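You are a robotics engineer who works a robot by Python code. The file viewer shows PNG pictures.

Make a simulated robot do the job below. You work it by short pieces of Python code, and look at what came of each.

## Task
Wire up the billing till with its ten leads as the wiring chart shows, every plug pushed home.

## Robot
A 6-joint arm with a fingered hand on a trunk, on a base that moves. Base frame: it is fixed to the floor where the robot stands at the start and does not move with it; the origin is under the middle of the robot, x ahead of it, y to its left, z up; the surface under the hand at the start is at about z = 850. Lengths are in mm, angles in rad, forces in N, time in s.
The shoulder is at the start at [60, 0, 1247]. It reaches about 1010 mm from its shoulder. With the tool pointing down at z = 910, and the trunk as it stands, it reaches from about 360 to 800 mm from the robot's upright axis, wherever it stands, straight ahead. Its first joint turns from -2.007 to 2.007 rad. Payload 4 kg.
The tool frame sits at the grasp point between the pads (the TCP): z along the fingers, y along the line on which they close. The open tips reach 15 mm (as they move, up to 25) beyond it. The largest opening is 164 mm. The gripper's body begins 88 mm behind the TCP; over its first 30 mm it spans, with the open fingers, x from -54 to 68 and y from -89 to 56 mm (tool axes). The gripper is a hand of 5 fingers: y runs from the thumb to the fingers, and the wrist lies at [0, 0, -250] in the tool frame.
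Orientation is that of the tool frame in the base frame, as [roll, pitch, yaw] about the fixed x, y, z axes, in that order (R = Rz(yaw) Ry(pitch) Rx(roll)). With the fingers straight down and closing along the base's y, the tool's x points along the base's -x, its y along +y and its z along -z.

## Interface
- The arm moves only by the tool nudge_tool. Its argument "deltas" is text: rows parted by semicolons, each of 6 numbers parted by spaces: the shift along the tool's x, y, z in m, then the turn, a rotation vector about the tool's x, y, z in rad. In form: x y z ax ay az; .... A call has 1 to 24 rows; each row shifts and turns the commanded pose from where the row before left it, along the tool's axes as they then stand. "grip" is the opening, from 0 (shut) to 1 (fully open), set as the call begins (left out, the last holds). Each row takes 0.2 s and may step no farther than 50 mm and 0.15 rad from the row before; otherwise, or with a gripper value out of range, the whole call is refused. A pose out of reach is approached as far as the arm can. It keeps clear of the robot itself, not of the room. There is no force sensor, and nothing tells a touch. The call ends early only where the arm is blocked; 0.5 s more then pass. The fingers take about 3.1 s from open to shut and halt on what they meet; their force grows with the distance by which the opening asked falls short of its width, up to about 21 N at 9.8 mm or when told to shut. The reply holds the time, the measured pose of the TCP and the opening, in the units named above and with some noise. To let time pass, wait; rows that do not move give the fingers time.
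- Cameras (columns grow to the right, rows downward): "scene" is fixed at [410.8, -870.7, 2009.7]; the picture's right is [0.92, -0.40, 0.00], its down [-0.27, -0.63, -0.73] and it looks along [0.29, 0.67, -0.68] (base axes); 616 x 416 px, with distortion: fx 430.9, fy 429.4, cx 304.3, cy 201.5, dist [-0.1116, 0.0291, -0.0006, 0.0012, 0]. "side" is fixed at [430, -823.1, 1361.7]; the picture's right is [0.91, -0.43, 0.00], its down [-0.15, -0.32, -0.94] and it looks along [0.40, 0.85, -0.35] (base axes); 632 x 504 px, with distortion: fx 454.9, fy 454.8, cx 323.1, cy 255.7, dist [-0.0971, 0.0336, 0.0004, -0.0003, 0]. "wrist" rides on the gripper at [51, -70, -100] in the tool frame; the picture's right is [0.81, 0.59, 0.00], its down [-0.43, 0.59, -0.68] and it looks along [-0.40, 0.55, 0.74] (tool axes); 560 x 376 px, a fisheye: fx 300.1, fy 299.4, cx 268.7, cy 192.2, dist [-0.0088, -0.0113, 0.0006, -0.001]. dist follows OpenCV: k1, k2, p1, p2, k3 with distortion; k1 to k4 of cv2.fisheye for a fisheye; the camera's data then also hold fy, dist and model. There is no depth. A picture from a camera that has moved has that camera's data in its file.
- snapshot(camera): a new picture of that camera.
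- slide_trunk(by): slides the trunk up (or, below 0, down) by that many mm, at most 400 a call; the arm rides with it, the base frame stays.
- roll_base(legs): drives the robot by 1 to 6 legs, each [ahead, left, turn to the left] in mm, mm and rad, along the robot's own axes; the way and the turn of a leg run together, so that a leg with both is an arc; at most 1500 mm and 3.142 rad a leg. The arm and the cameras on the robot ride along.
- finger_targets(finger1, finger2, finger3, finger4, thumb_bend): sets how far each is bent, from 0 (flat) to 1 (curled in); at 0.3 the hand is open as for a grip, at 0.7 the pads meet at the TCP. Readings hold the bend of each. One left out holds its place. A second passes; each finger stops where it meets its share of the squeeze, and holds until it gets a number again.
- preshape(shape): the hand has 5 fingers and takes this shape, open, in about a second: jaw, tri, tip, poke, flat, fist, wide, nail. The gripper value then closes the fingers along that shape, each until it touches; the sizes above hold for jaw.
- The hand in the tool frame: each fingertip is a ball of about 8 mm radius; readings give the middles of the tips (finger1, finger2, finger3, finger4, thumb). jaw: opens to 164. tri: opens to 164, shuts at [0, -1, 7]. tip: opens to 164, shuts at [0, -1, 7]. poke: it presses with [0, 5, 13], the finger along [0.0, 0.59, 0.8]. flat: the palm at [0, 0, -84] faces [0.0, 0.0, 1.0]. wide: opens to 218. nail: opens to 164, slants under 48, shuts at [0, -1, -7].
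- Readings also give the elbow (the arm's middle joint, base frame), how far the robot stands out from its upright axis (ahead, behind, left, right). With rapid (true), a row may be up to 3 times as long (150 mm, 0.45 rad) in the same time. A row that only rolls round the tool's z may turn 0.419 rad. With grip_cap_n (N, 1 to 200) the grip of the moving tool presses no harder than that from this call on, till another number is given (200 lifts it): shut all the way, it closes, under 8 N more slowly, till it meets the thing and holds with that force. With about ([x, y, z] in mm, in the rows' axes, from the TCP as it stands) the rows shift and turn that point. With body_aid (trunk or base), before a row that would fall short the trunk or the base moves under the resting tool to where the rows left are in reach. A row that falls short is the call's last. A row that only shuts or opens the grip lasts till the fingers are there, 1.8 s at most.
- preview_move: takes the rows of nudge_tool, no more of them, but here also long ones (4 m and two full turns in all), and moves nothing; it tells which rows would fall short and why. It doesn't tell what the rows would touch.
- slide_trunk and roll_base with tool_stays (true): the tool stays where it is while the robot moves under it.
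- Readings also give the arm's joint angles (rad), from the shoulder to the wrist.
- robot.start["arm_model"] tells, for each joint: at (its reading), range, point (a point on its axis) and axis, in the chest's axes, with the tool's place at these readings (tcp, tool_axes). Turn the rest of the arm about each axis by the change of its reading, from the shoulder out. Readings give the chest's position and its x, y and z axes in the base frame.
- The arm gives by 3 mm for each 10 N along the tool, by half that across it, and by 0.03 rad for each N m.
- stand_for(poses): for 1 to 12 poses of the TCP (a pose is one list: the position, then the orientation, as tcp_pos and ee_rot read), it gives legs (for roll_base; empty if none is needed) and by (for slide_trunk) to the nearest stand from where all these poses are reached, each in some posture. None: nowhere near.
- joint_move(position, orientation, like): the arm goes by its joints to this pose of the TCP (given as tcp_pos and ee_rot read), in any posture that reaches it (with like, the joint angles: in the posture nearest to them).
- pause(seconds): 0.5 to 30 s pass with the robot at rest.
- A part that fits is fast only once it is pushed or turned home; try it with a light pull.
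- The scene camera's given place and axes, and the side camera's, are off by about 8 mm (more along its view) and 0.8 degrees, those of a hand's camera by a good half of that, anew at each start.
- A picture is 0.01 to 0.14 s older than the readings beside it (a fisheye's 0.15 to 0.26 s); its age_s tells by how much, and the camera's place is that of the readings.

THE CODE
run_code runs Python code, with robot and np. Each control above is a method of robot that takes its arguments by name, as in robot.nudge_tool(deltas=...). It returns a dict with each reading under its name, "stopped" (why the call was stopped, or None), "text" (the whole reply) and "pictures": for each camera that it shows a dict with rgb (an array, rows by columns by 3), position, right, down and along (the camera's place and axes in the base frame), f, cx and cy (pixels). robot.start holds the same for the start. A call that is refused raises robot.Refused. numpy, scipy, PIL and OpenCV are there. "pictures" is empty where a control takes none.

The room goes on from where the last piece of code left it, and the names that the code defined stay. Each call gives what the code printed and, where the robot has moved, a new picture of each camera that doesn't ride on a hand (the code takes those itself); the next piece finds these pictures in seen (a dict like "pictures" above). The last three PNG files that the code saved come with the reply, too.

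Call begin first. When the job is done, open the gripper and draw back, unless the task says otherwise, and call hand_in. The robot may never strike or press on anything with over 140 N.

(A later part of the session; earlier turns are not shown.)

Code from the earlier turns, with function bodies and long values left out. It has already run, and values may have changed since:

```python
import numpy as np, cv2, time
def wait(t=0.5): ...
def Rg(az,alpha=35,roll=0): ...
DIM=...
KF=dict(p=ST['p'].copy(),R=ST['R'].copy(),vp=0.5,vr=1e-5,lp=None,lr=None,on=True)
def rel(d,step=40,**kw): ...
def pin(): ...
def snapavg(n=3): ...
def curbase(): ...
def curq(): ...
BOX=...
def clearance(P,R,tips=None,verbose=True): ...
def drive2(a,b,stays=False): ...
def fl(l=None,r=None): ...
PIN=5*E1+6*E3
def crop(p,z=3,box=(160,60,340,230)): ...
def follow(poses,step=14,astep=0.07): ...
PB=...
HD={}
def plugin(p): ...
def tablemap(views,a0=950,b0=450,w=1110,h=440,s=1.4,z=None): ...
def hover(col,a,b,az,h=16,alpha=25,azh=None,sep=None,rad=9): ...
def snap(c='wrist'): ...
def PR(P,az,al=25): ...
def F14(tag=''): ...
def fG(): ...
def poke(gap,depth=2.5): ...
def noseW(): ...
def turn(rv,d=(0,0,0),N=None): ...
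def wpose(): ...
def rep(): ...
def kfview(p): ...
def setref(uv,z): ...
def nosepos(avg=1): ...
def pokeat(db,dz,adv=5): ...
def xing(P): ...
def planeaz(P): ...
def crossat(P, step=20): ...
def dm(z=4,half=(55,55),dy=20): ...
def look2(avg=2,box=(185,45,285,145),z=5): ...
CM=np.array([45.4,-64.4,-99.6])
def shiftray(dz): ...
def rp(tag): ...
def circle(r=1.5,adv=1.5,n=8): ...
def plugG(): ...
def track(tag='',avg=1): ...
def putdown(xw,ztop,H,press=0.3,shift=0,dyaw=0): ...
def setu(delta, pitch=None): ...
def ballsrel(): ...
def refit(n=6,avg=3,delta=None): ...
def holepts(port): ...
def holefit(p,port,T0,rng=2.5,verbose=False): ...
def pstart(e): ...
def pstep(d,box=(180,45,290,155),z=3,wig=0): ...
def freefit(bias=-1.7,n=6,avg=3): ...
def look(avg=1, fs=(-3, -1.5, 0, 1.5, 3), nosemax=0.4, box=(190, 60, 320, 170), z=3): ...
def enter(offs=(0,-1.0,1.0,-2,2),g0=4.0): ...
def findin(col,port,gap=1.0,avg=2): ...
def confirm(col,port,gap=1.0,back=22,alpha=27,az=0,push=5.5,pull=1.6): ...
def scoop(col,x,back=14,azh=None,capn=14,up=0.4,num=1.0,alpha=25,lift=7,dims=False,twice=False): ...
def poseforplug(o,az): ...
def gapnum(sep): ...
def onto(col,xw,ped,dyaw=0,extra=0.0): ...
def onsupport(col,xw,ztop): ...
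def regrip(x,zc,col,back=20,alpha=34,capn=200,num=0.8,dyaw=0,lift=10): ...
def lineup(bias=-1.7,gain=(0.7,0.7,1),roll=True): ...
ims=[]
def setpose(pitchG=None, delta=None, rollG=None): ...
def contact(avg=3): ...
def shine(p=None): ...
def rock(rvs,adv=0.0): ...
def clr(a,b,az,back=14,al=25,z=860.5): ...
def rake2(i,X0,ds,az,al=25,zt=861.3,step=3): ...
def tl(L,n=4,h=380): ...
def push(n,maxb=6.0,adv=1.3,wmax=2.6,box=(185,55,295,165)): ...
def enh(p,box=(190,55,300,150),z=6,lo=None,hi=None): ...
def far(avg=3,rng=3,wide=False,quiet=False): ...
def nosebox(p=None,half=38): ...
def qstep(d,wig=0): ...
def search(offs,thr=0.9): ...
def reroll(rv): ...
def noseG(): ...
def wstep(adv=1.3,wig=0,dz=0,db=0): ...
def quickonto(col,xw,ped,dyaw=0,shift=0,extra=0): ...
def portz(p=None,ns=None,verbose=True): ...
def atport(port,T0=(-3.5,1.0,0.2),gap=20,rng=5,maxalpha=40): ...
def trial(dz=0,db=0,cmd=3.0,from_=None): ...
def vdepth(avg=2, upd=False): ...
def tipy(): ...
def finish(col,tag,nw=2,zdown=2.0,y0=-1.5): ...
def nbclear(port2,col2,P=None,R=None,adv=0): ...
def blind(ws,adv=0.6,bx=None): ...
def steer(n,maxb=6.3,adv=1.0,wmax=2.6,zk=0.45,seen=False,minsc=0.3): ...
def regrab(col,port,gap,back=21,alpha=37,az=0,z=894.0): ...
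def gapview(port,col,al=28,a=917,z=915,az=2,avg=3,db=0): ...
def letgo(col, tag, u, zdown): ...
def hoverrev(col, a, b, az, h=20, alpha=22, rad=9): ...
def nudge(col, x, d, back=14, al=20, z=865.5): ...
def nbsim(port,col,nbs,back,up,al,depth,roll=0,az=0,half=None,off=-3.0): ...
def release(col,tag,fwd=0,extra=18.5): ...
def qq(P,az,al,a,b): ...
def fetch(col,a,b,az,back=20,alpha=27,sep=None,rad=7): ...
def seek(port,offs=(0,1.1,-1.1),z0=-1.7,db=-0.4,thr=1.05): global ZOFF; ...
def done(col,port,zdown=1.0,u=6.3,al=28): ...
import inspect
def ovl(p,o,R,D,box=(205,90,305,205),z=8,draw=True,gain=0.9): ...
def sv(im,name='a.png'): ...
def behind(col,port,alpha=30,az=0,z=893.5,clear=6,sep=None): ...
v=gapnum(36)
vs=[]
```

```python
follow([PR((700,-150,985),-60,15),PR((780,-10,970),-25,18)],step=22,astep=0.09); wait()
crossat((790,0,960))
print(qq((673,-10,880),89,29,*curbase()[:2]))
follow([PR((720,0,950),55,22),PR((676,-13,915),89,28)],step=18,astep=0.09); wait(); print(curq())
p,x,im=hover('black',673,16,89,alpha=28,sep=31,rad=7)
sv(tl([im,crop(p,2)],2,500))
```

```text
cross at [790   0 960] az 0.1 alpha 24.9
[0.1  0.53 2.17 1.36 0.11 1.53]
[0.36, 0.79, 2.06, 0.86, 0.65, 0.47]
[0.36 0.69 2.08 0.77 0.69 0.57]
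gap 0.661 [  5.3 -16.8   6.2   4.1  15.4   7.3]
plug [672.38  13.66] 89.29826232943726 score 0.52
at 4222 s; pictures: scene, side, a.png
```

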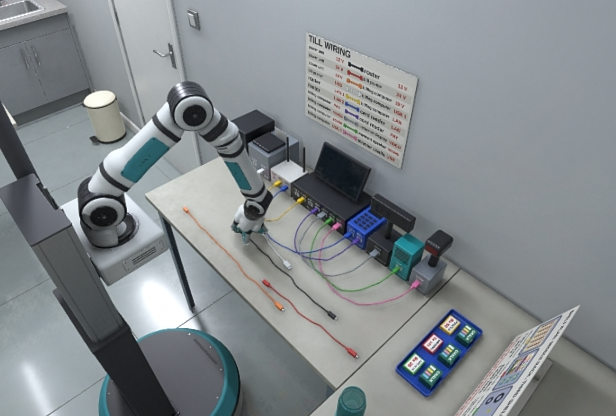

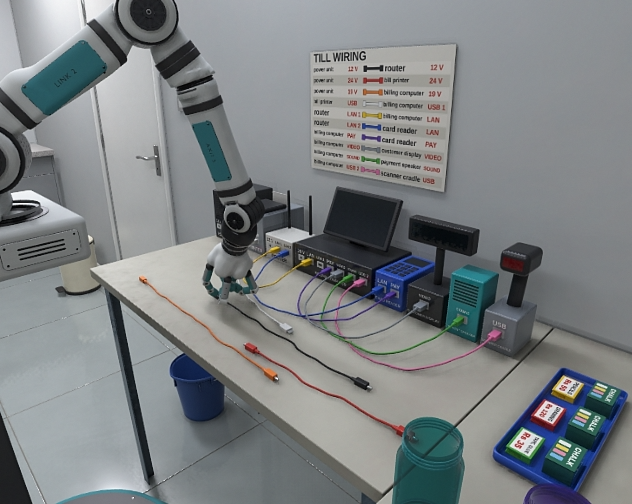

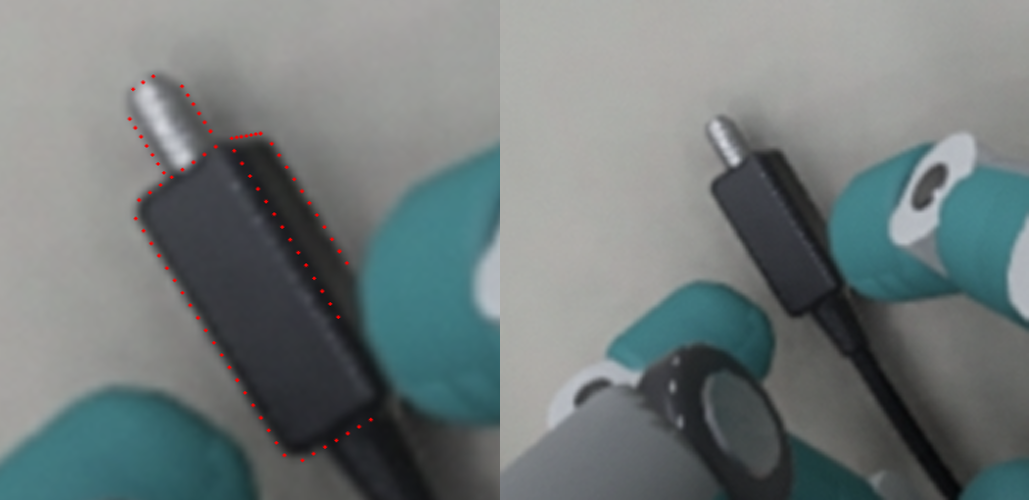

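```python
ims.clear(); im1=scoop('black',x,back=22,capn=200,num=0.8,twice=True,alpha=29,lift=10,up=0.2)
setpose(7,3.4,0); o,R=plugin(HD['p'])
sv(tl([im1,ovl(HD['p'],o,R,HD['D'],z=6,gain=1.3)],2,600))
```

```text
touch at 860.5 read 862.0 [-0.6  1.3 -0.6  0.   0.   0. ]
[  4.7 -15.5   5.6   4.9  14.7   7.1]
front centre rel pinch (f,l,u) [21.35 -0.78 -5.89] roll,pitch(down+),yaw [-0.49  4.   -6.11]
light t4230.4 [-13.   -4.2   7.4] [15.  -4.5  6.9] 0.67 0.67
curl t4233.1 [-7.8 -1.4  6.8] [15.2 -4.2  7.6] 0.7 0.66
lift t4236.3 [-9.6  0.1  7.1] [13.9 -1.9  8.3] 0.7 0.66
(array([16.52,  0.73, -8.86]), array([-3.1,  7. ,  3.7])) balls [-20.2  -1.8   3. ] sc 0.44
set (array([16.56,  0.75, -9.12]), array([0.1, 7. , 4.5])) balls [-20.3  -1.3   3.4]
at 4237 s; pictures: scene, side, a.png
```

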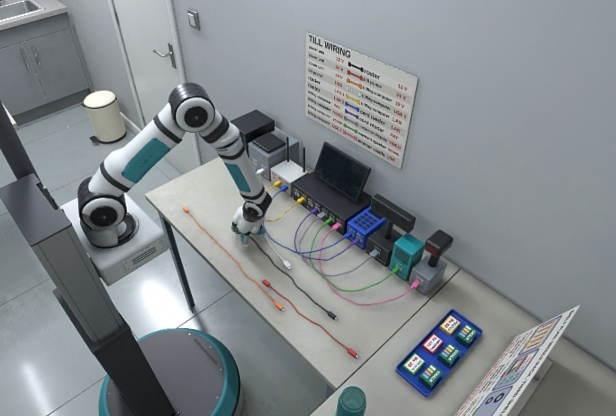

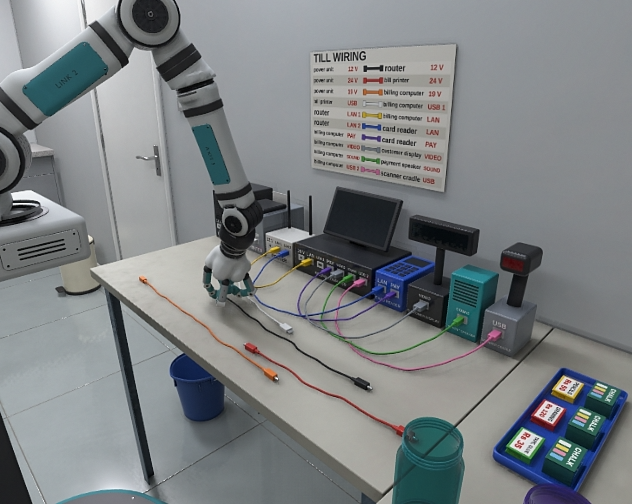

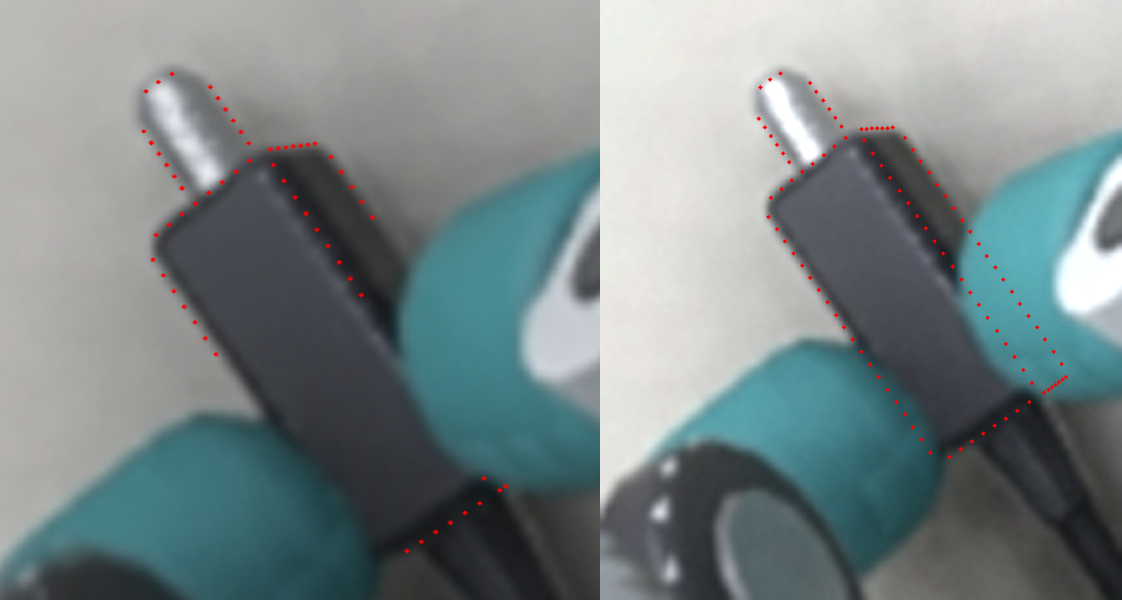

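```python
follow([PR((676,20,900),89,29),PR((685,130,910),85,29)],step=14); wait(); track('1')
drive2(215,170)
print(curbase(),pin(),curq()); track('2')
print(qq((915,402,893),0,34,*curbase()[:2]))
```

```text
1 (array([16.57,  0.95, -9.12]), array([0.2, 7. , 5.4])) sc 0.63
t 4242.3 p [695.35 293.58 913.8 ] z [ 0.04  0.48 -0.88] y [-0.08 -0.87 -0.48] q [0.04, 0.675, 0.0, 2.155, 1.129, 0.565, 0.607] base [210.09 173.51   0.04] chest 1254.4
[ 210.09  173.51    0.04 1254.4 ] [695.99 300.82 910.97] [0.04 0.68 2.15 1.13 0.56 0.61]
2 (array([16.54,  1.02, -9.12]), array([0.2, 7. , 5.4])) sc 0.60
[-0.39, 0.95, 1.66, 1.51, -0.24, 2.0]
at 4242 s; pictures: scene, side
```

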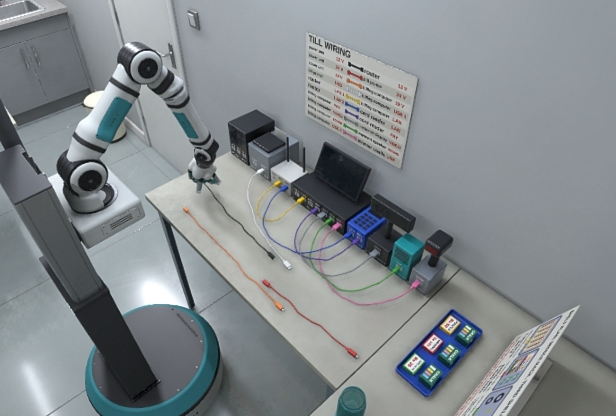

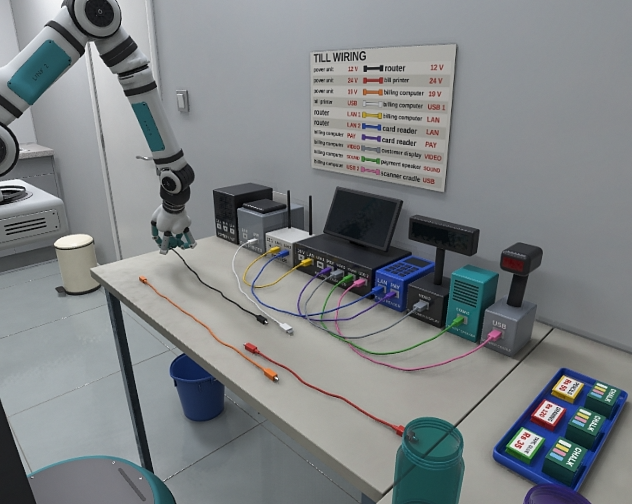

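```python
follow([PR((740,370,925),65,28),PR((785,390,930),42,28)],step=14); wait()
crossat((790,392,930)); track('x')
follow([PR((830,400,910),0,33)],step=12); wait(); track('3')
ZOFF=-1.7
setpose(8.3,3.4,0)
e=atport('pu12'); T=portz(); print(T, curq())
sv(tl([HD['im'],cv2.resize(HD['p']['rgb'],None,fx=2,fy=2,interpolation=cv2.INTER_CUBIC)],2,700))
```

```text
cross at [790 392 930] az 22.8 alpha 24.9
[-0.36  0.65  2.06  1.64  0.01  1.5 ]
x (array([16.61,  1.85, -9.14]), array([0.5, 7. , 7.4])) sc 0.59
3 (array([16.44,  2.19, -9.12]), array([0.5, 7. , 7.9])) sc 0.57
set (array([16.37,  2.28, -9.41]), array([0.1, 8.3, 8.5])) balls [-21.   -2.5   3.4]
clear at home 13.0 [-0.45  0.91  1.72  1.67 -0.33  2.02]
far: nose-port [-19.8    0.61   0.62] T [-3.7  0.8 -1.7] hole 0.51 edge-hole [0.4 0. ] rpy [-1.1  0.1  0.1] sc 0.60
port free z [[-3.4, 0.9, -2.3], [-3.4, 0.9, -2.2], [-3.5, 0.9, -2.0]]
[-3.44  0.91 -2.16] [-0.45  0.89  1.74  1.65 -0.33  2.05]
at 4256 s; pictures: scene, side, a.png
```

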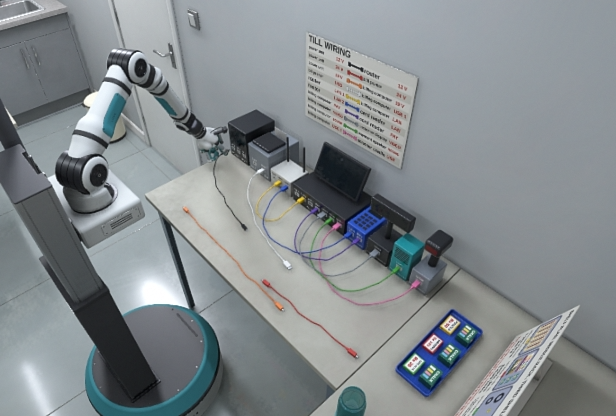

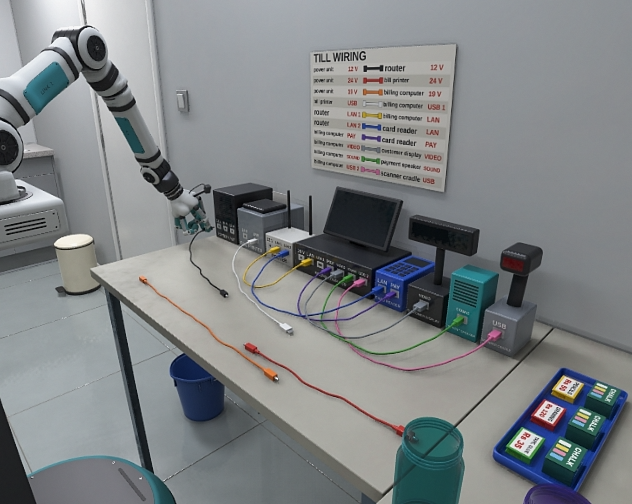

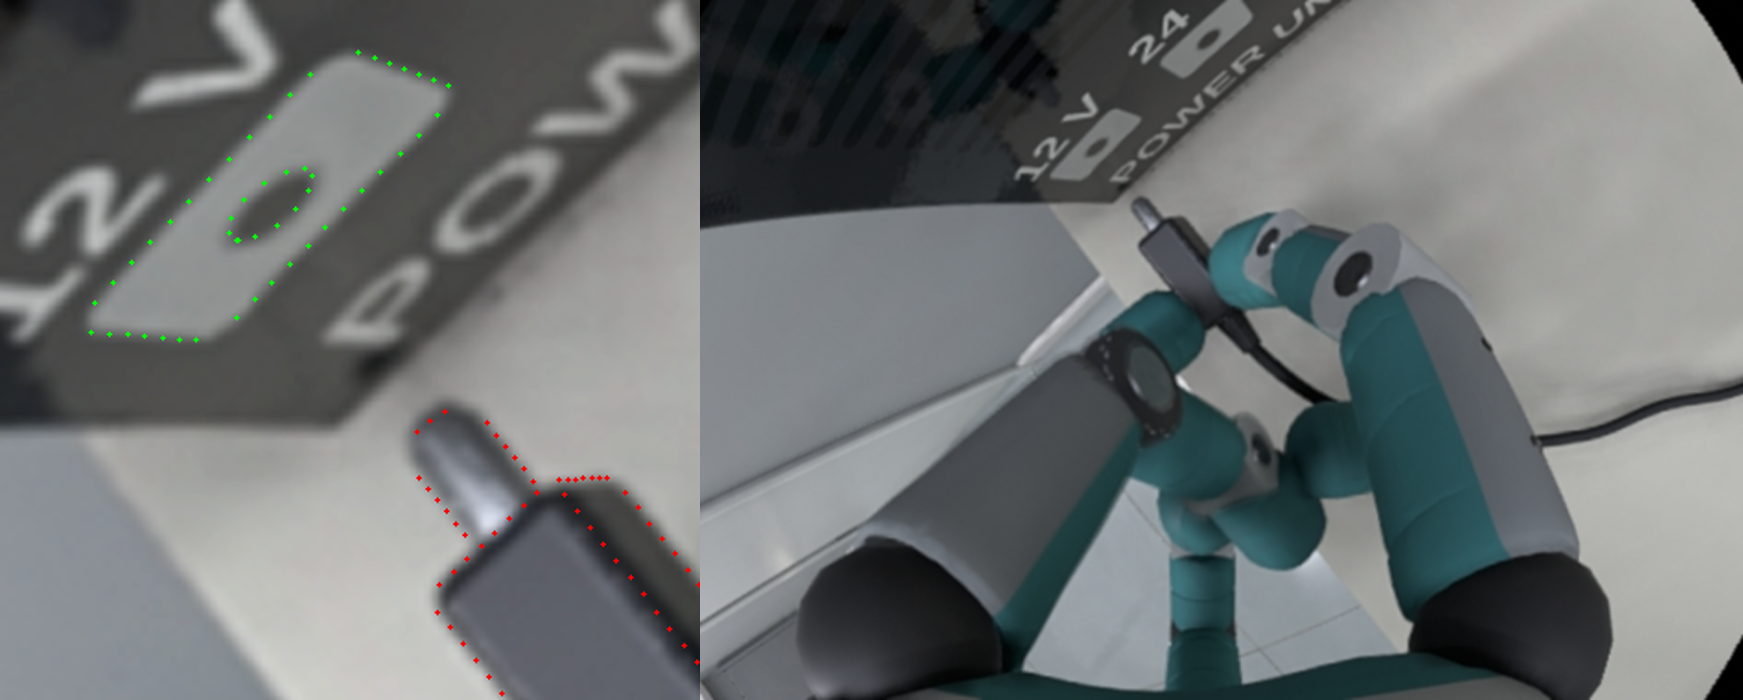

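```python
setpose(7.5,3.4,0); ZOFF=-2.0; ims.clear(); far(); r=search([(0,-0.2),(1.1,-0.5),(-1.1,0.2)],thr=1.05); print(r)
sv(tl(ims,3,500))
```

```text
set (array([16.4 ,  2.23, -9.12]), array([-0. ,  7.5,  8.5])) balls [-20.9  -2.5   3.4]
far: nose-port [-19.97   0.4    1.33] T [-3.6  0.9 -2. ] hole 0.52 edge-hole [ 0.3 -0.1] rpy [-1.2 -0.7 -0.2] sc 0.59
trial dz 0.0 db -0.2 | berr [-1.15  0.08] back -0.06 0.95 1.73 nose left -0.43 -0.53 sc 0.37
trial dz 1.1 db -0.5 | berr [0.05 0.57] back -0.02 1.03 1.63 nose left 0.33 0.40 sc 0.41
trial dz -1.1 db 0.2 | berr [0.92 1.25] back -0.30 0.71 1.01 nose left -0.67 -0.91 sc 0.31
(-1.1, 0.2)
at 4285 s; pictures: scene, side, a.png
```

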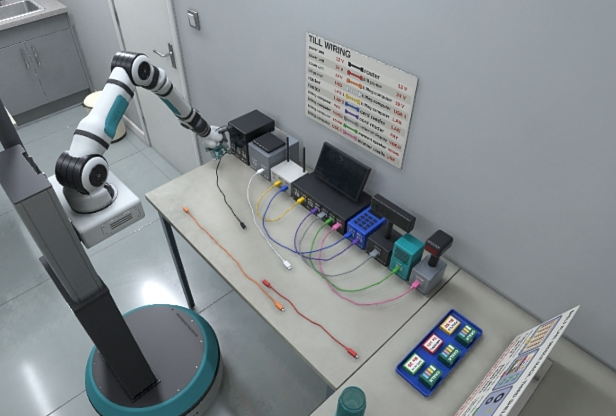

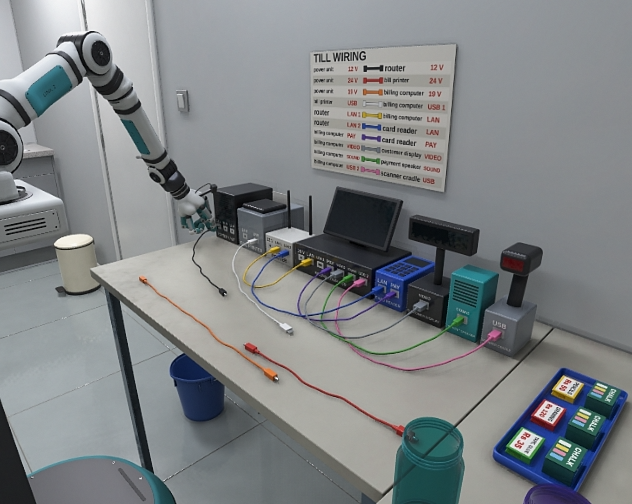

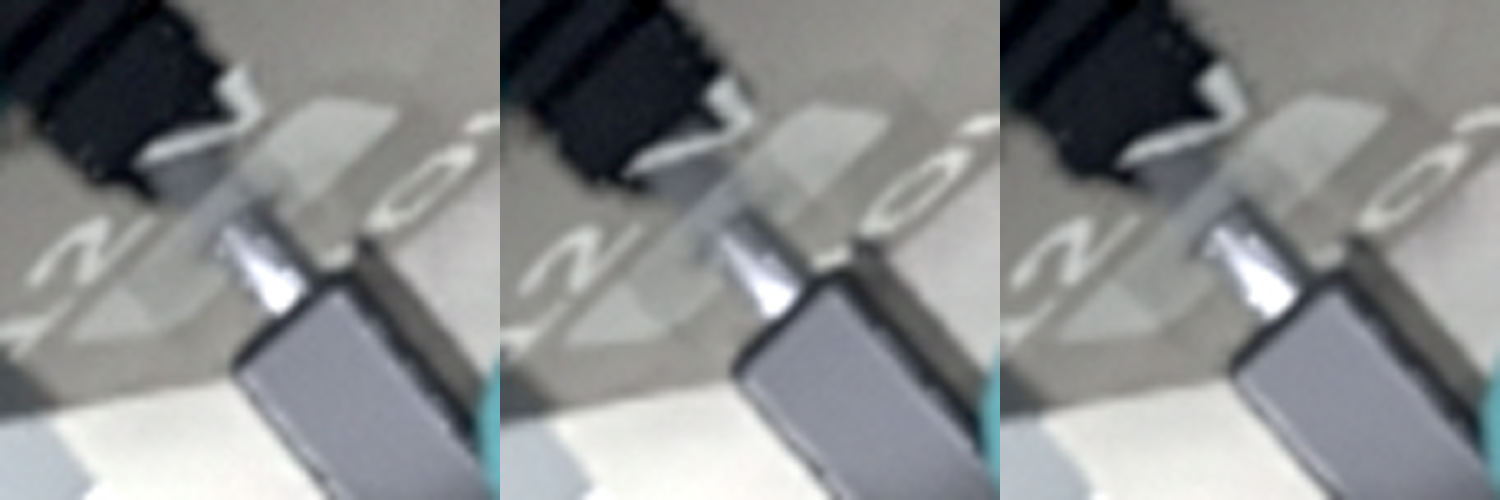

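```python
ims.clear()
wstep(0.6,1.3,0.6,-0.4); wstep(0.9,1.5,0.2,0); wstep(0.9,1.6,0.2,0)
F14()
sv(tl(ims,3,600))
```

```text
cmd 3.6 back 1.57 dep 1.17 noseL 4.76 yaw 10.3 sc 0.30
cmd 4.5 back 1.76 dep 1.77 noseL 3.87 yaw 10.1 sc 0.39
cmd 5.4 back 2.28 dep 1.87 noseL 4.46 yaw 11.0 sc 0.37
 t4295.1 [-8.4  2.5  4.8] [15.4 -0.6  8.3] 0.71 0.66
at 4295 s; pictures: scene, side, a.png
```

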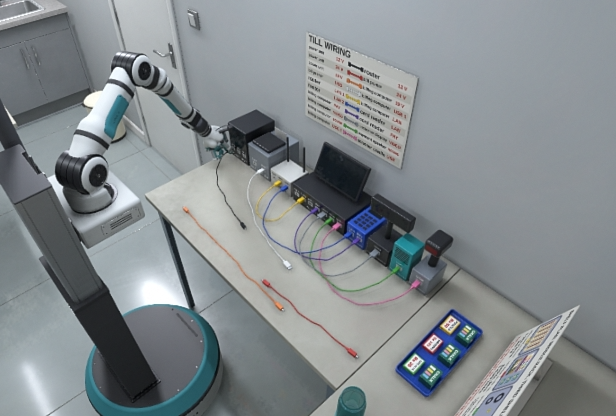

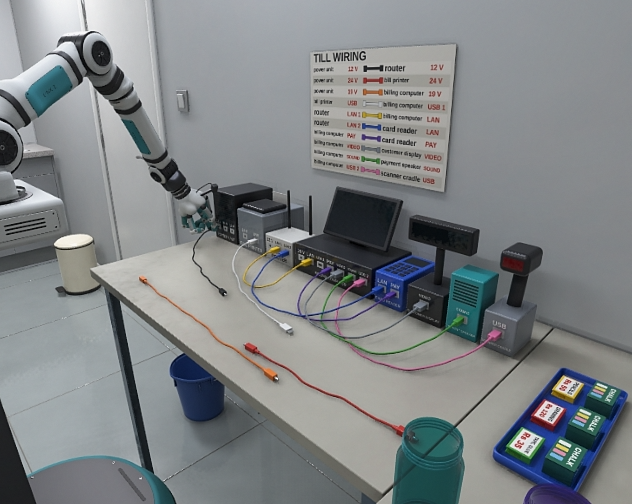

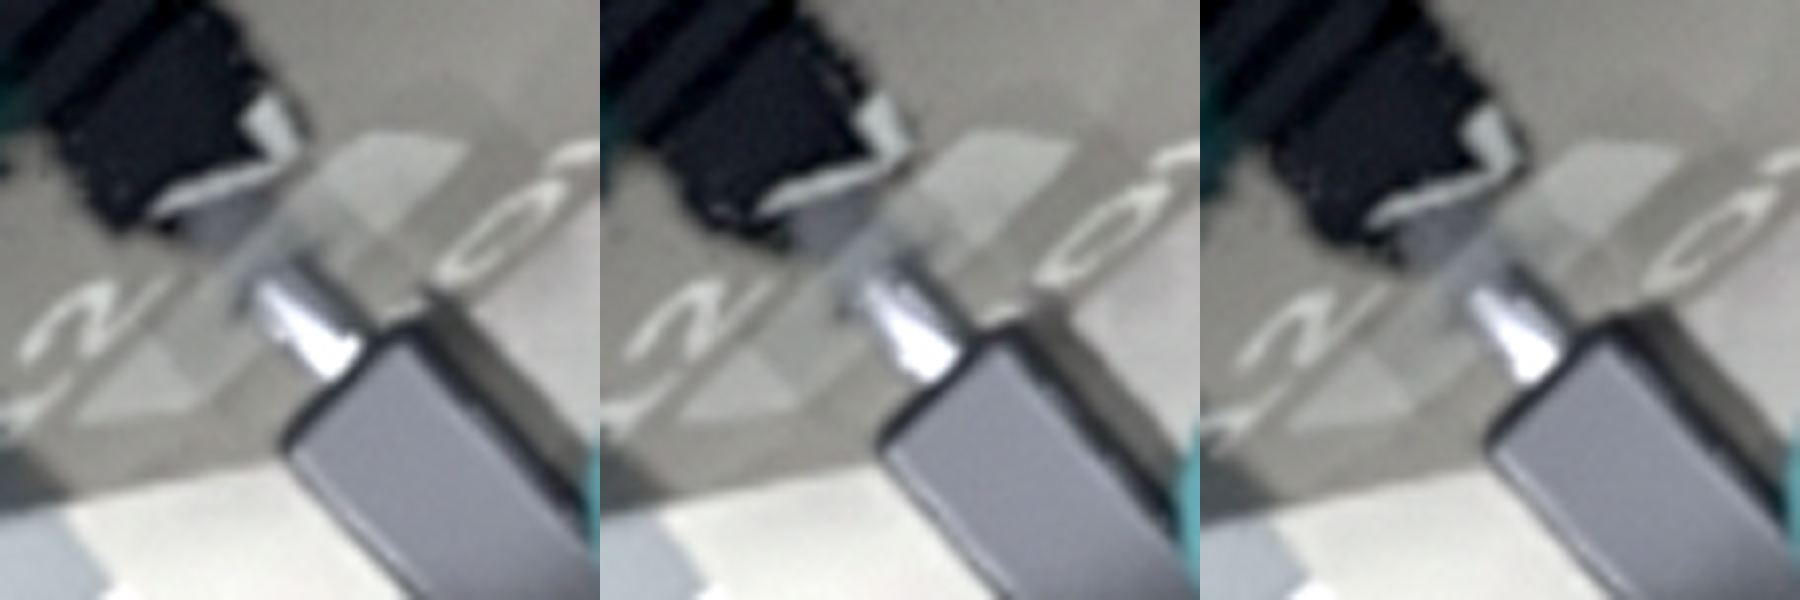

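```python
ims.clear()
r=steer(6,maxb=6.0,adv=1.2,minsc=0.22,zk=0.4,wmax=2.3)
print(clearance(pin(),KF['R'],verbose=False))
sv(tl(ims[-6:],3,500))
```

```text
cmd 6.6 back 2.59 dep 2.59 noseL 4.06 yaw 10.8 sc 0.38
cmd 7.8 back 3.15 dep 2.92 noseL 4.07 yaw 10.8 sc 0.36
cmd 9.0 back 4.15 dep 2.57 noseL 4.35 yaw 12.2 sc 0.40
cmd 10.2 back 4.89 dep 2.62 noseL 3.67 yaw 11.1 sc 0.41
cmd 11.4 back 5.33 dep 3.14 noseL 3.55 yaw 11.6 sc 0.36
cmd 11.9 back 5.39 dep 3.55 noseL 3.82 yaw 12.0 sc 0.37
 t4314.3 [-7.   3.5  3.9] [15.4  0.   7.9] 0.72 0.66
17.8
at 4314 s; pictures: scene, side, a.png
```

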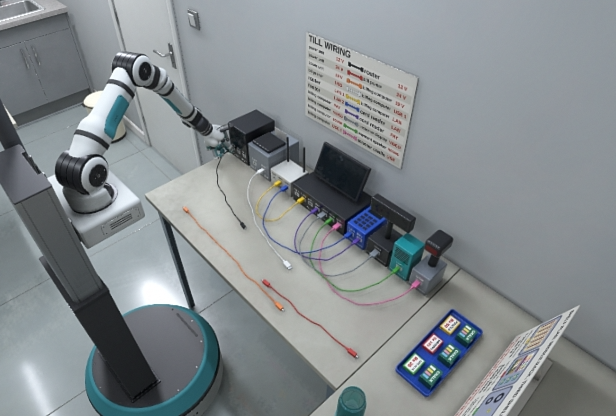

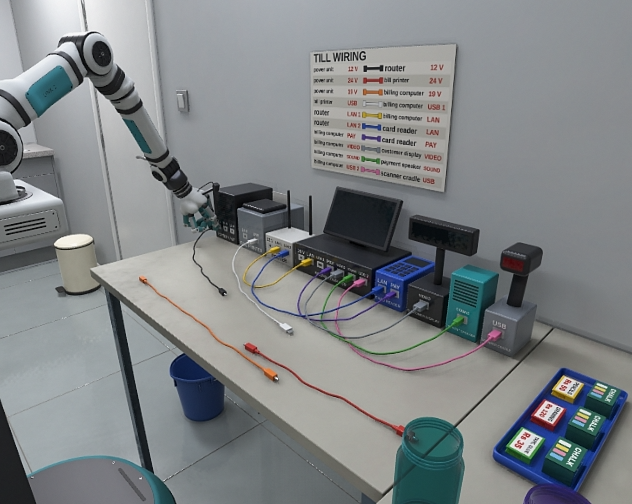

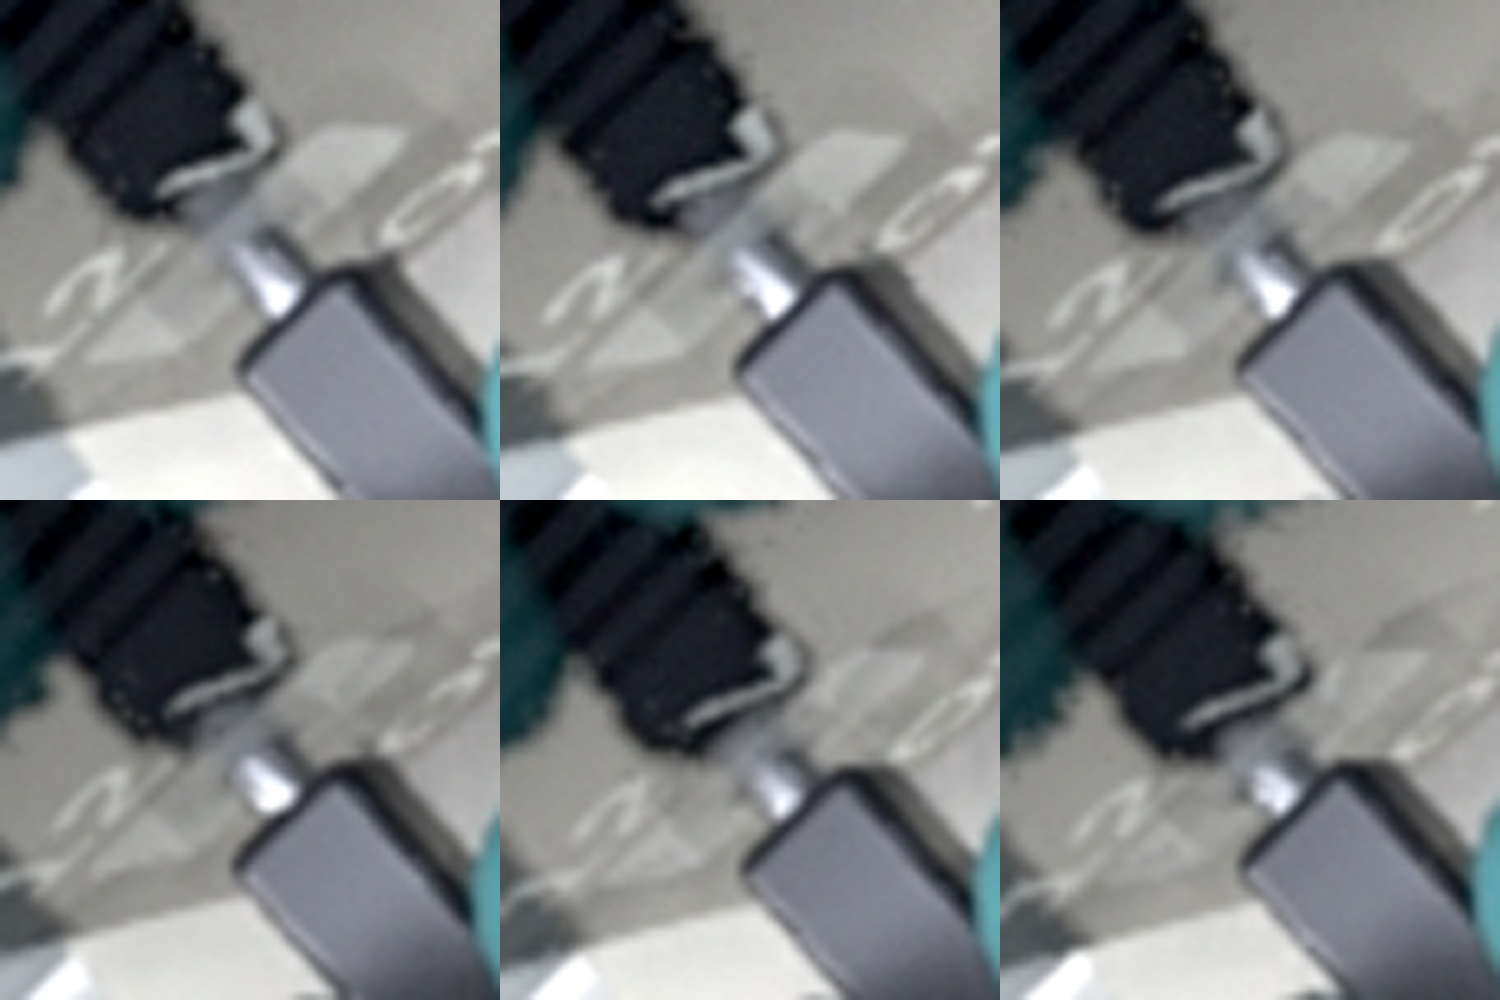

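```python
ims.clear()
r=steer(7,maxb=7.0,adv=1.1,minsc=0.22,zk=0.35,wmax=2.5)
sv(tl(ims[-5:]+[enh(HD['p'],box=(195,75,315,195),z=4)],3,500))
```

```text
cmd 13.0 back 5.30 dep 4.78 noseL 3.92 yaw 12.4 sc 0.39
cmd 14.1 back 5.86 dep 5.02 noseL 4.36 yaw 13.6 sc 0.30
cmd 15.2 back 5.74 dep 6.30 noseL 4.69 yaw 14.9 sc 0.26
cmd 16.3 back 7.37 dep 4.88 noseL 3.98 yaw 15.4 sc 0.23
 t4326.9 [-7.   4.4  4.1] [16.1 -0.3  7.8] 0.72 0.66
at 4327 s; pictures: scene, side, a.png
```

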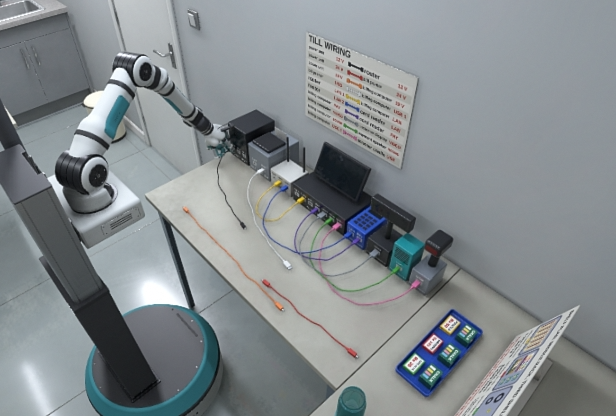

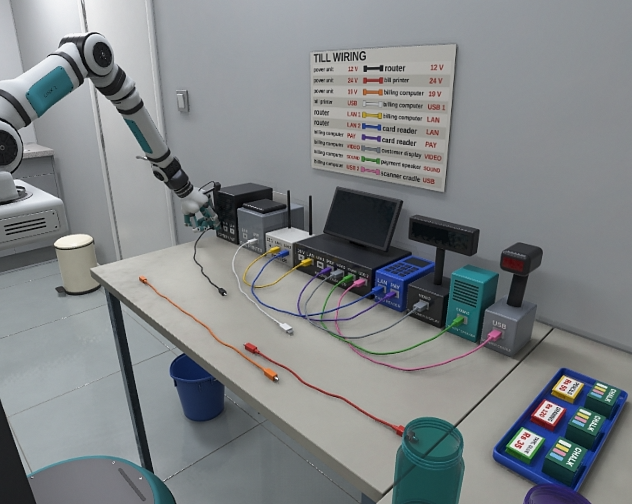

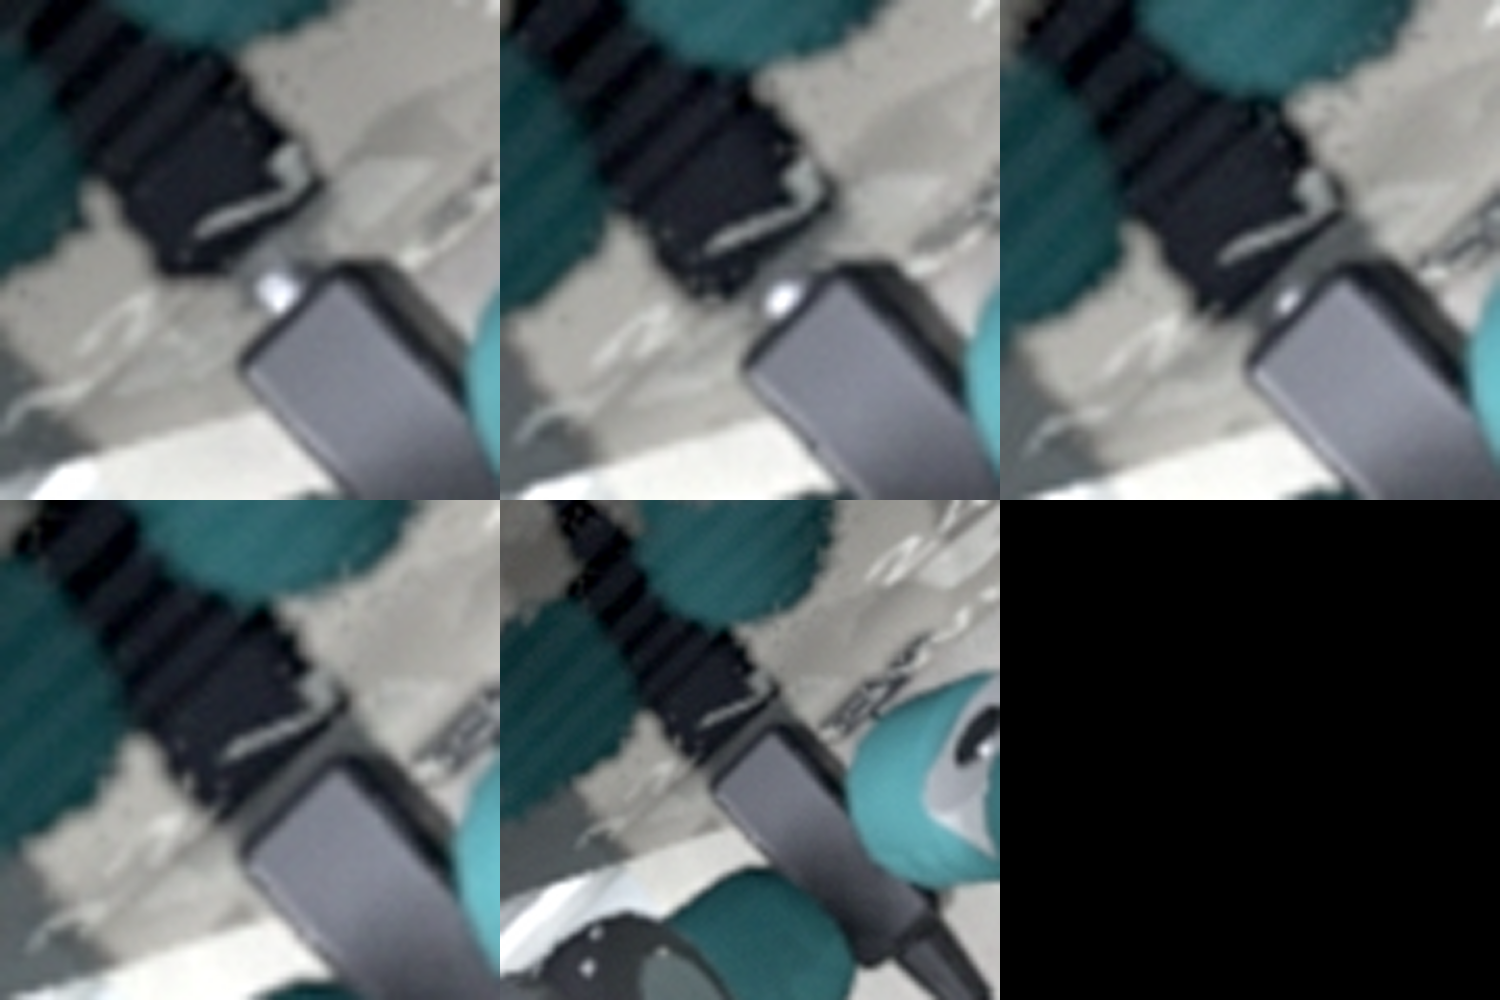

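```python
bx=(205,85,285,165)
L=blind((2.3,2.0,1.5,0.9),0.45,bx)[-2:]
print(clearance(pin(),KF['R'],verbose=False))
L.append(letgo('black','pu12',6.3,1.4))
for al,a in [(36,914),(34,912),(33,910)]:
    print(al,a,clearance(np.array([a,PB['pu12'],915]),Rg(-5,al,0),verbose=False))
sv(tl(L,3,500))
```

```text
t4339.8 [-7.   5.1  3.9] [17.   0.   7.5] 0.72 0.66
10.9
tipy -0.5
open t4343.9 [-15.   -4.6   7. ] [17.2 -6.4  8.1] 0.66 0.64
['sSND', 'scUSB', 'purpleR', 'cUSB2', 'cPAY', 'cSND', 'crLAN', 'dVID', 'cVID', 'cLAN', 'roL2', 'roL1', 'prUSB', 'pu12']
36 914 13.4
34 912 15.5
33 910 17.5
at 4347 s; pictures: scene, side, a.png
```

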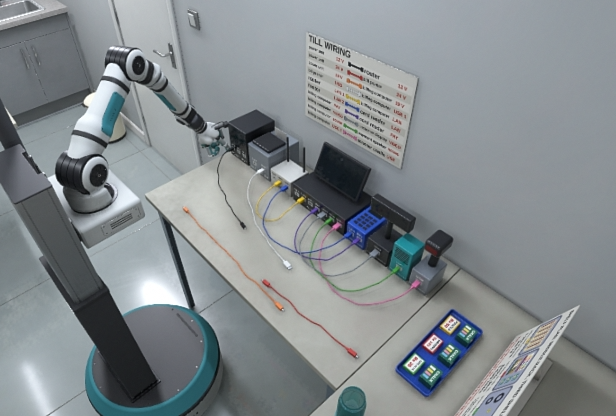

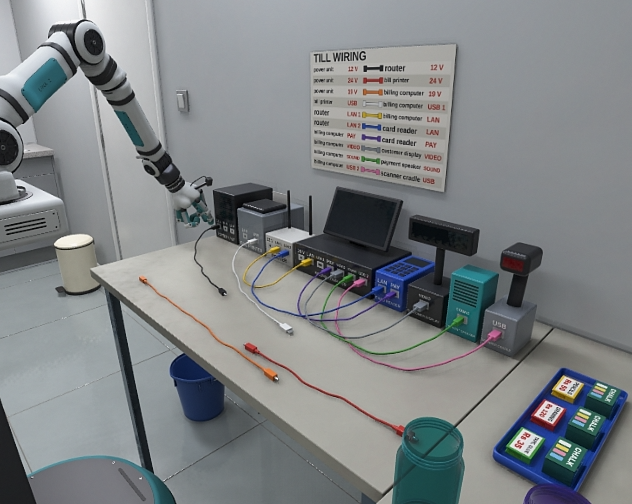

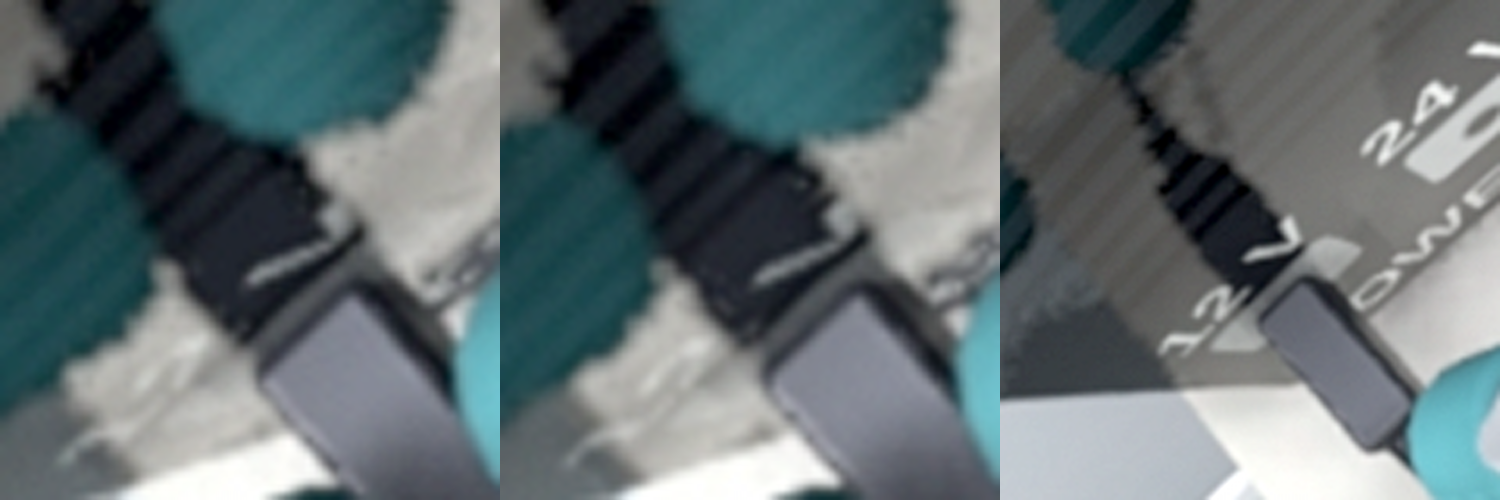

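```python
def kview(port,col,al,a,z,az,db=0):
    P=np.array([a,PB[port]+db,z]); R=Rg(az,al,0); cam=P-R@PIN+R@CM; r=cam-np.array([933.5,PB[port]+1,893+DIM[col][2]/2]); return round(r[0]/r[2],2),round(r[1]/r[2],2),round(float(clearance(P,R,verbose=False)),1)
for al,a,z,az in [(33,917,915,-3),(30,917,915,-3),(30,912,915,0),(26,905,915,0),(22,900,915,0),(22,905,925,0),(18,900,935,0),(14,900,945,0)]: print(al,a,z,az,kview('pu12','black',al,a,z,az))
```

```text
33 917 915 -3 (np.float64(-0.19), np.float64(-0.33), 10.6)
30 917 915 -3 (np.float64(-0.15), np.float64(-0.33), 10.6)
30 912 915 0 (np.float64(-0.17), np.float64(-0.34), 14.7)
26 905 915 0 (np.float64(-0.16), np.float64(-0.34), 14.7)
22 900 915 0 (np.float64(-0.13), np.float64(-0.34), 11.4)
22 905 925 0 (np.float64(-0.09), np.float64(-0.32), 18.9)
18 900 935 0 (np.float64(-0.06), np.float64(-0.3), 20.9)
14 900 945 0 (np.float64(-0.01), np.float64(-0.28), 16.8)
at 4347 s; pictures: none, as the robot has not moved
```

```python
rel([0,0,14],step=8)
print(kview('pu12','black',20,906,929,0))
L=[gapview('pu12','black',al=20,a=906,z=929,az=0,avg=4)]
p=snapavg(2); L.append(cv2.resize(p['rgb'],None,fx=2,fy=2))
rel([-60,0,20],step=14)
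sv(tl(L,2,600))
```

```text
(np.float64(-0.05), np.float64(-0.31), 17.4)
pu12 k -0.05 clear 17;
at 4353 s; pictures: scene, side, a.png
```

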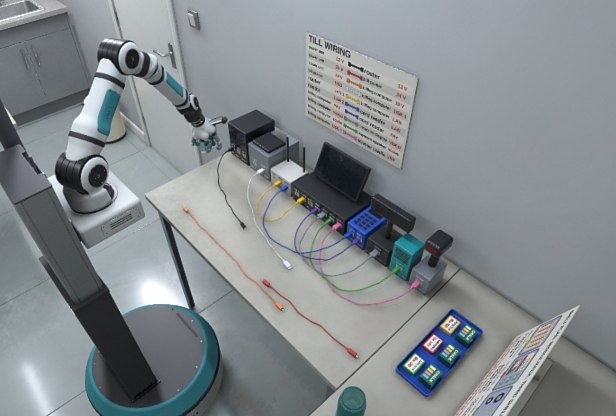

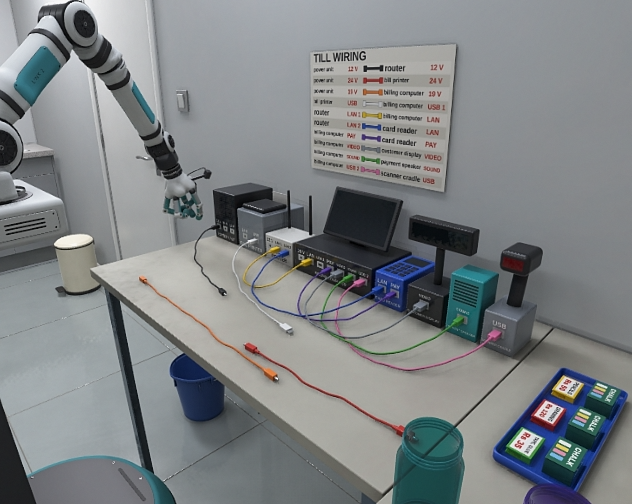

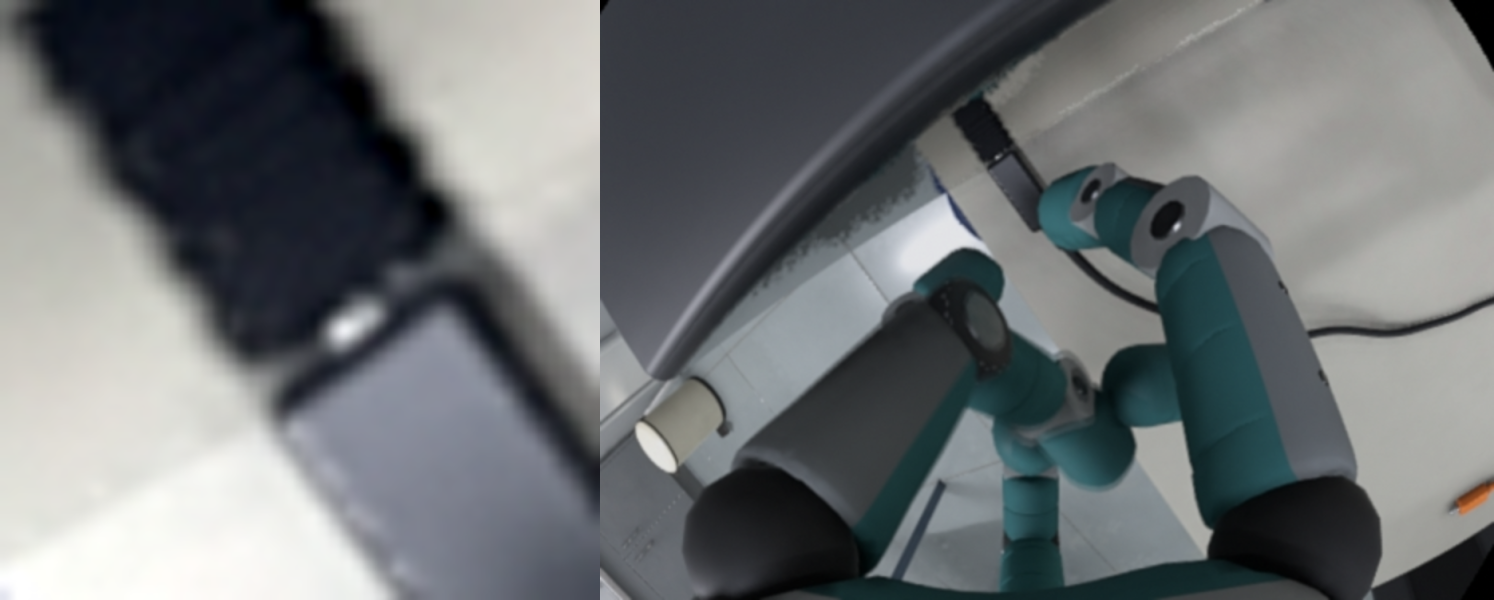

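```python
follow([PR((790,330,975),-15,15)],step=20,astep=0.09); wait()
drive2(205,0)
vs=[snap()]
for P,az in [((740,90,965),-50),((700,-30,965),-70)]:
    print(qq(P,az,12,*curbase()[:2]))
    follow([PR(P,az,12)],step=22,astep=0.09); wait(); vs.append(snap())
sv(tablemap(vs,a0=950,b0=420,w=760,h=420,s=2))
```

```text
t 4357.2 p [777.73 154.94 979.5 ] z [ 0.25 -0.06 -0.97] y [-0.93  0.25 -0.26] q [-0.33, 0.552, 0.0, 1.988, 2.752, -0.41, 0.97] base [209.42  -9.4    0.04] chest 1254.2
[-0.28, 0.53, 2.06, 2.73, -0.51, 1.55]
[-0.04, 0.46, 2.2, 2.68, -0.47, 1.71]
at 4362 s; pictures: scene, side, a.png
```

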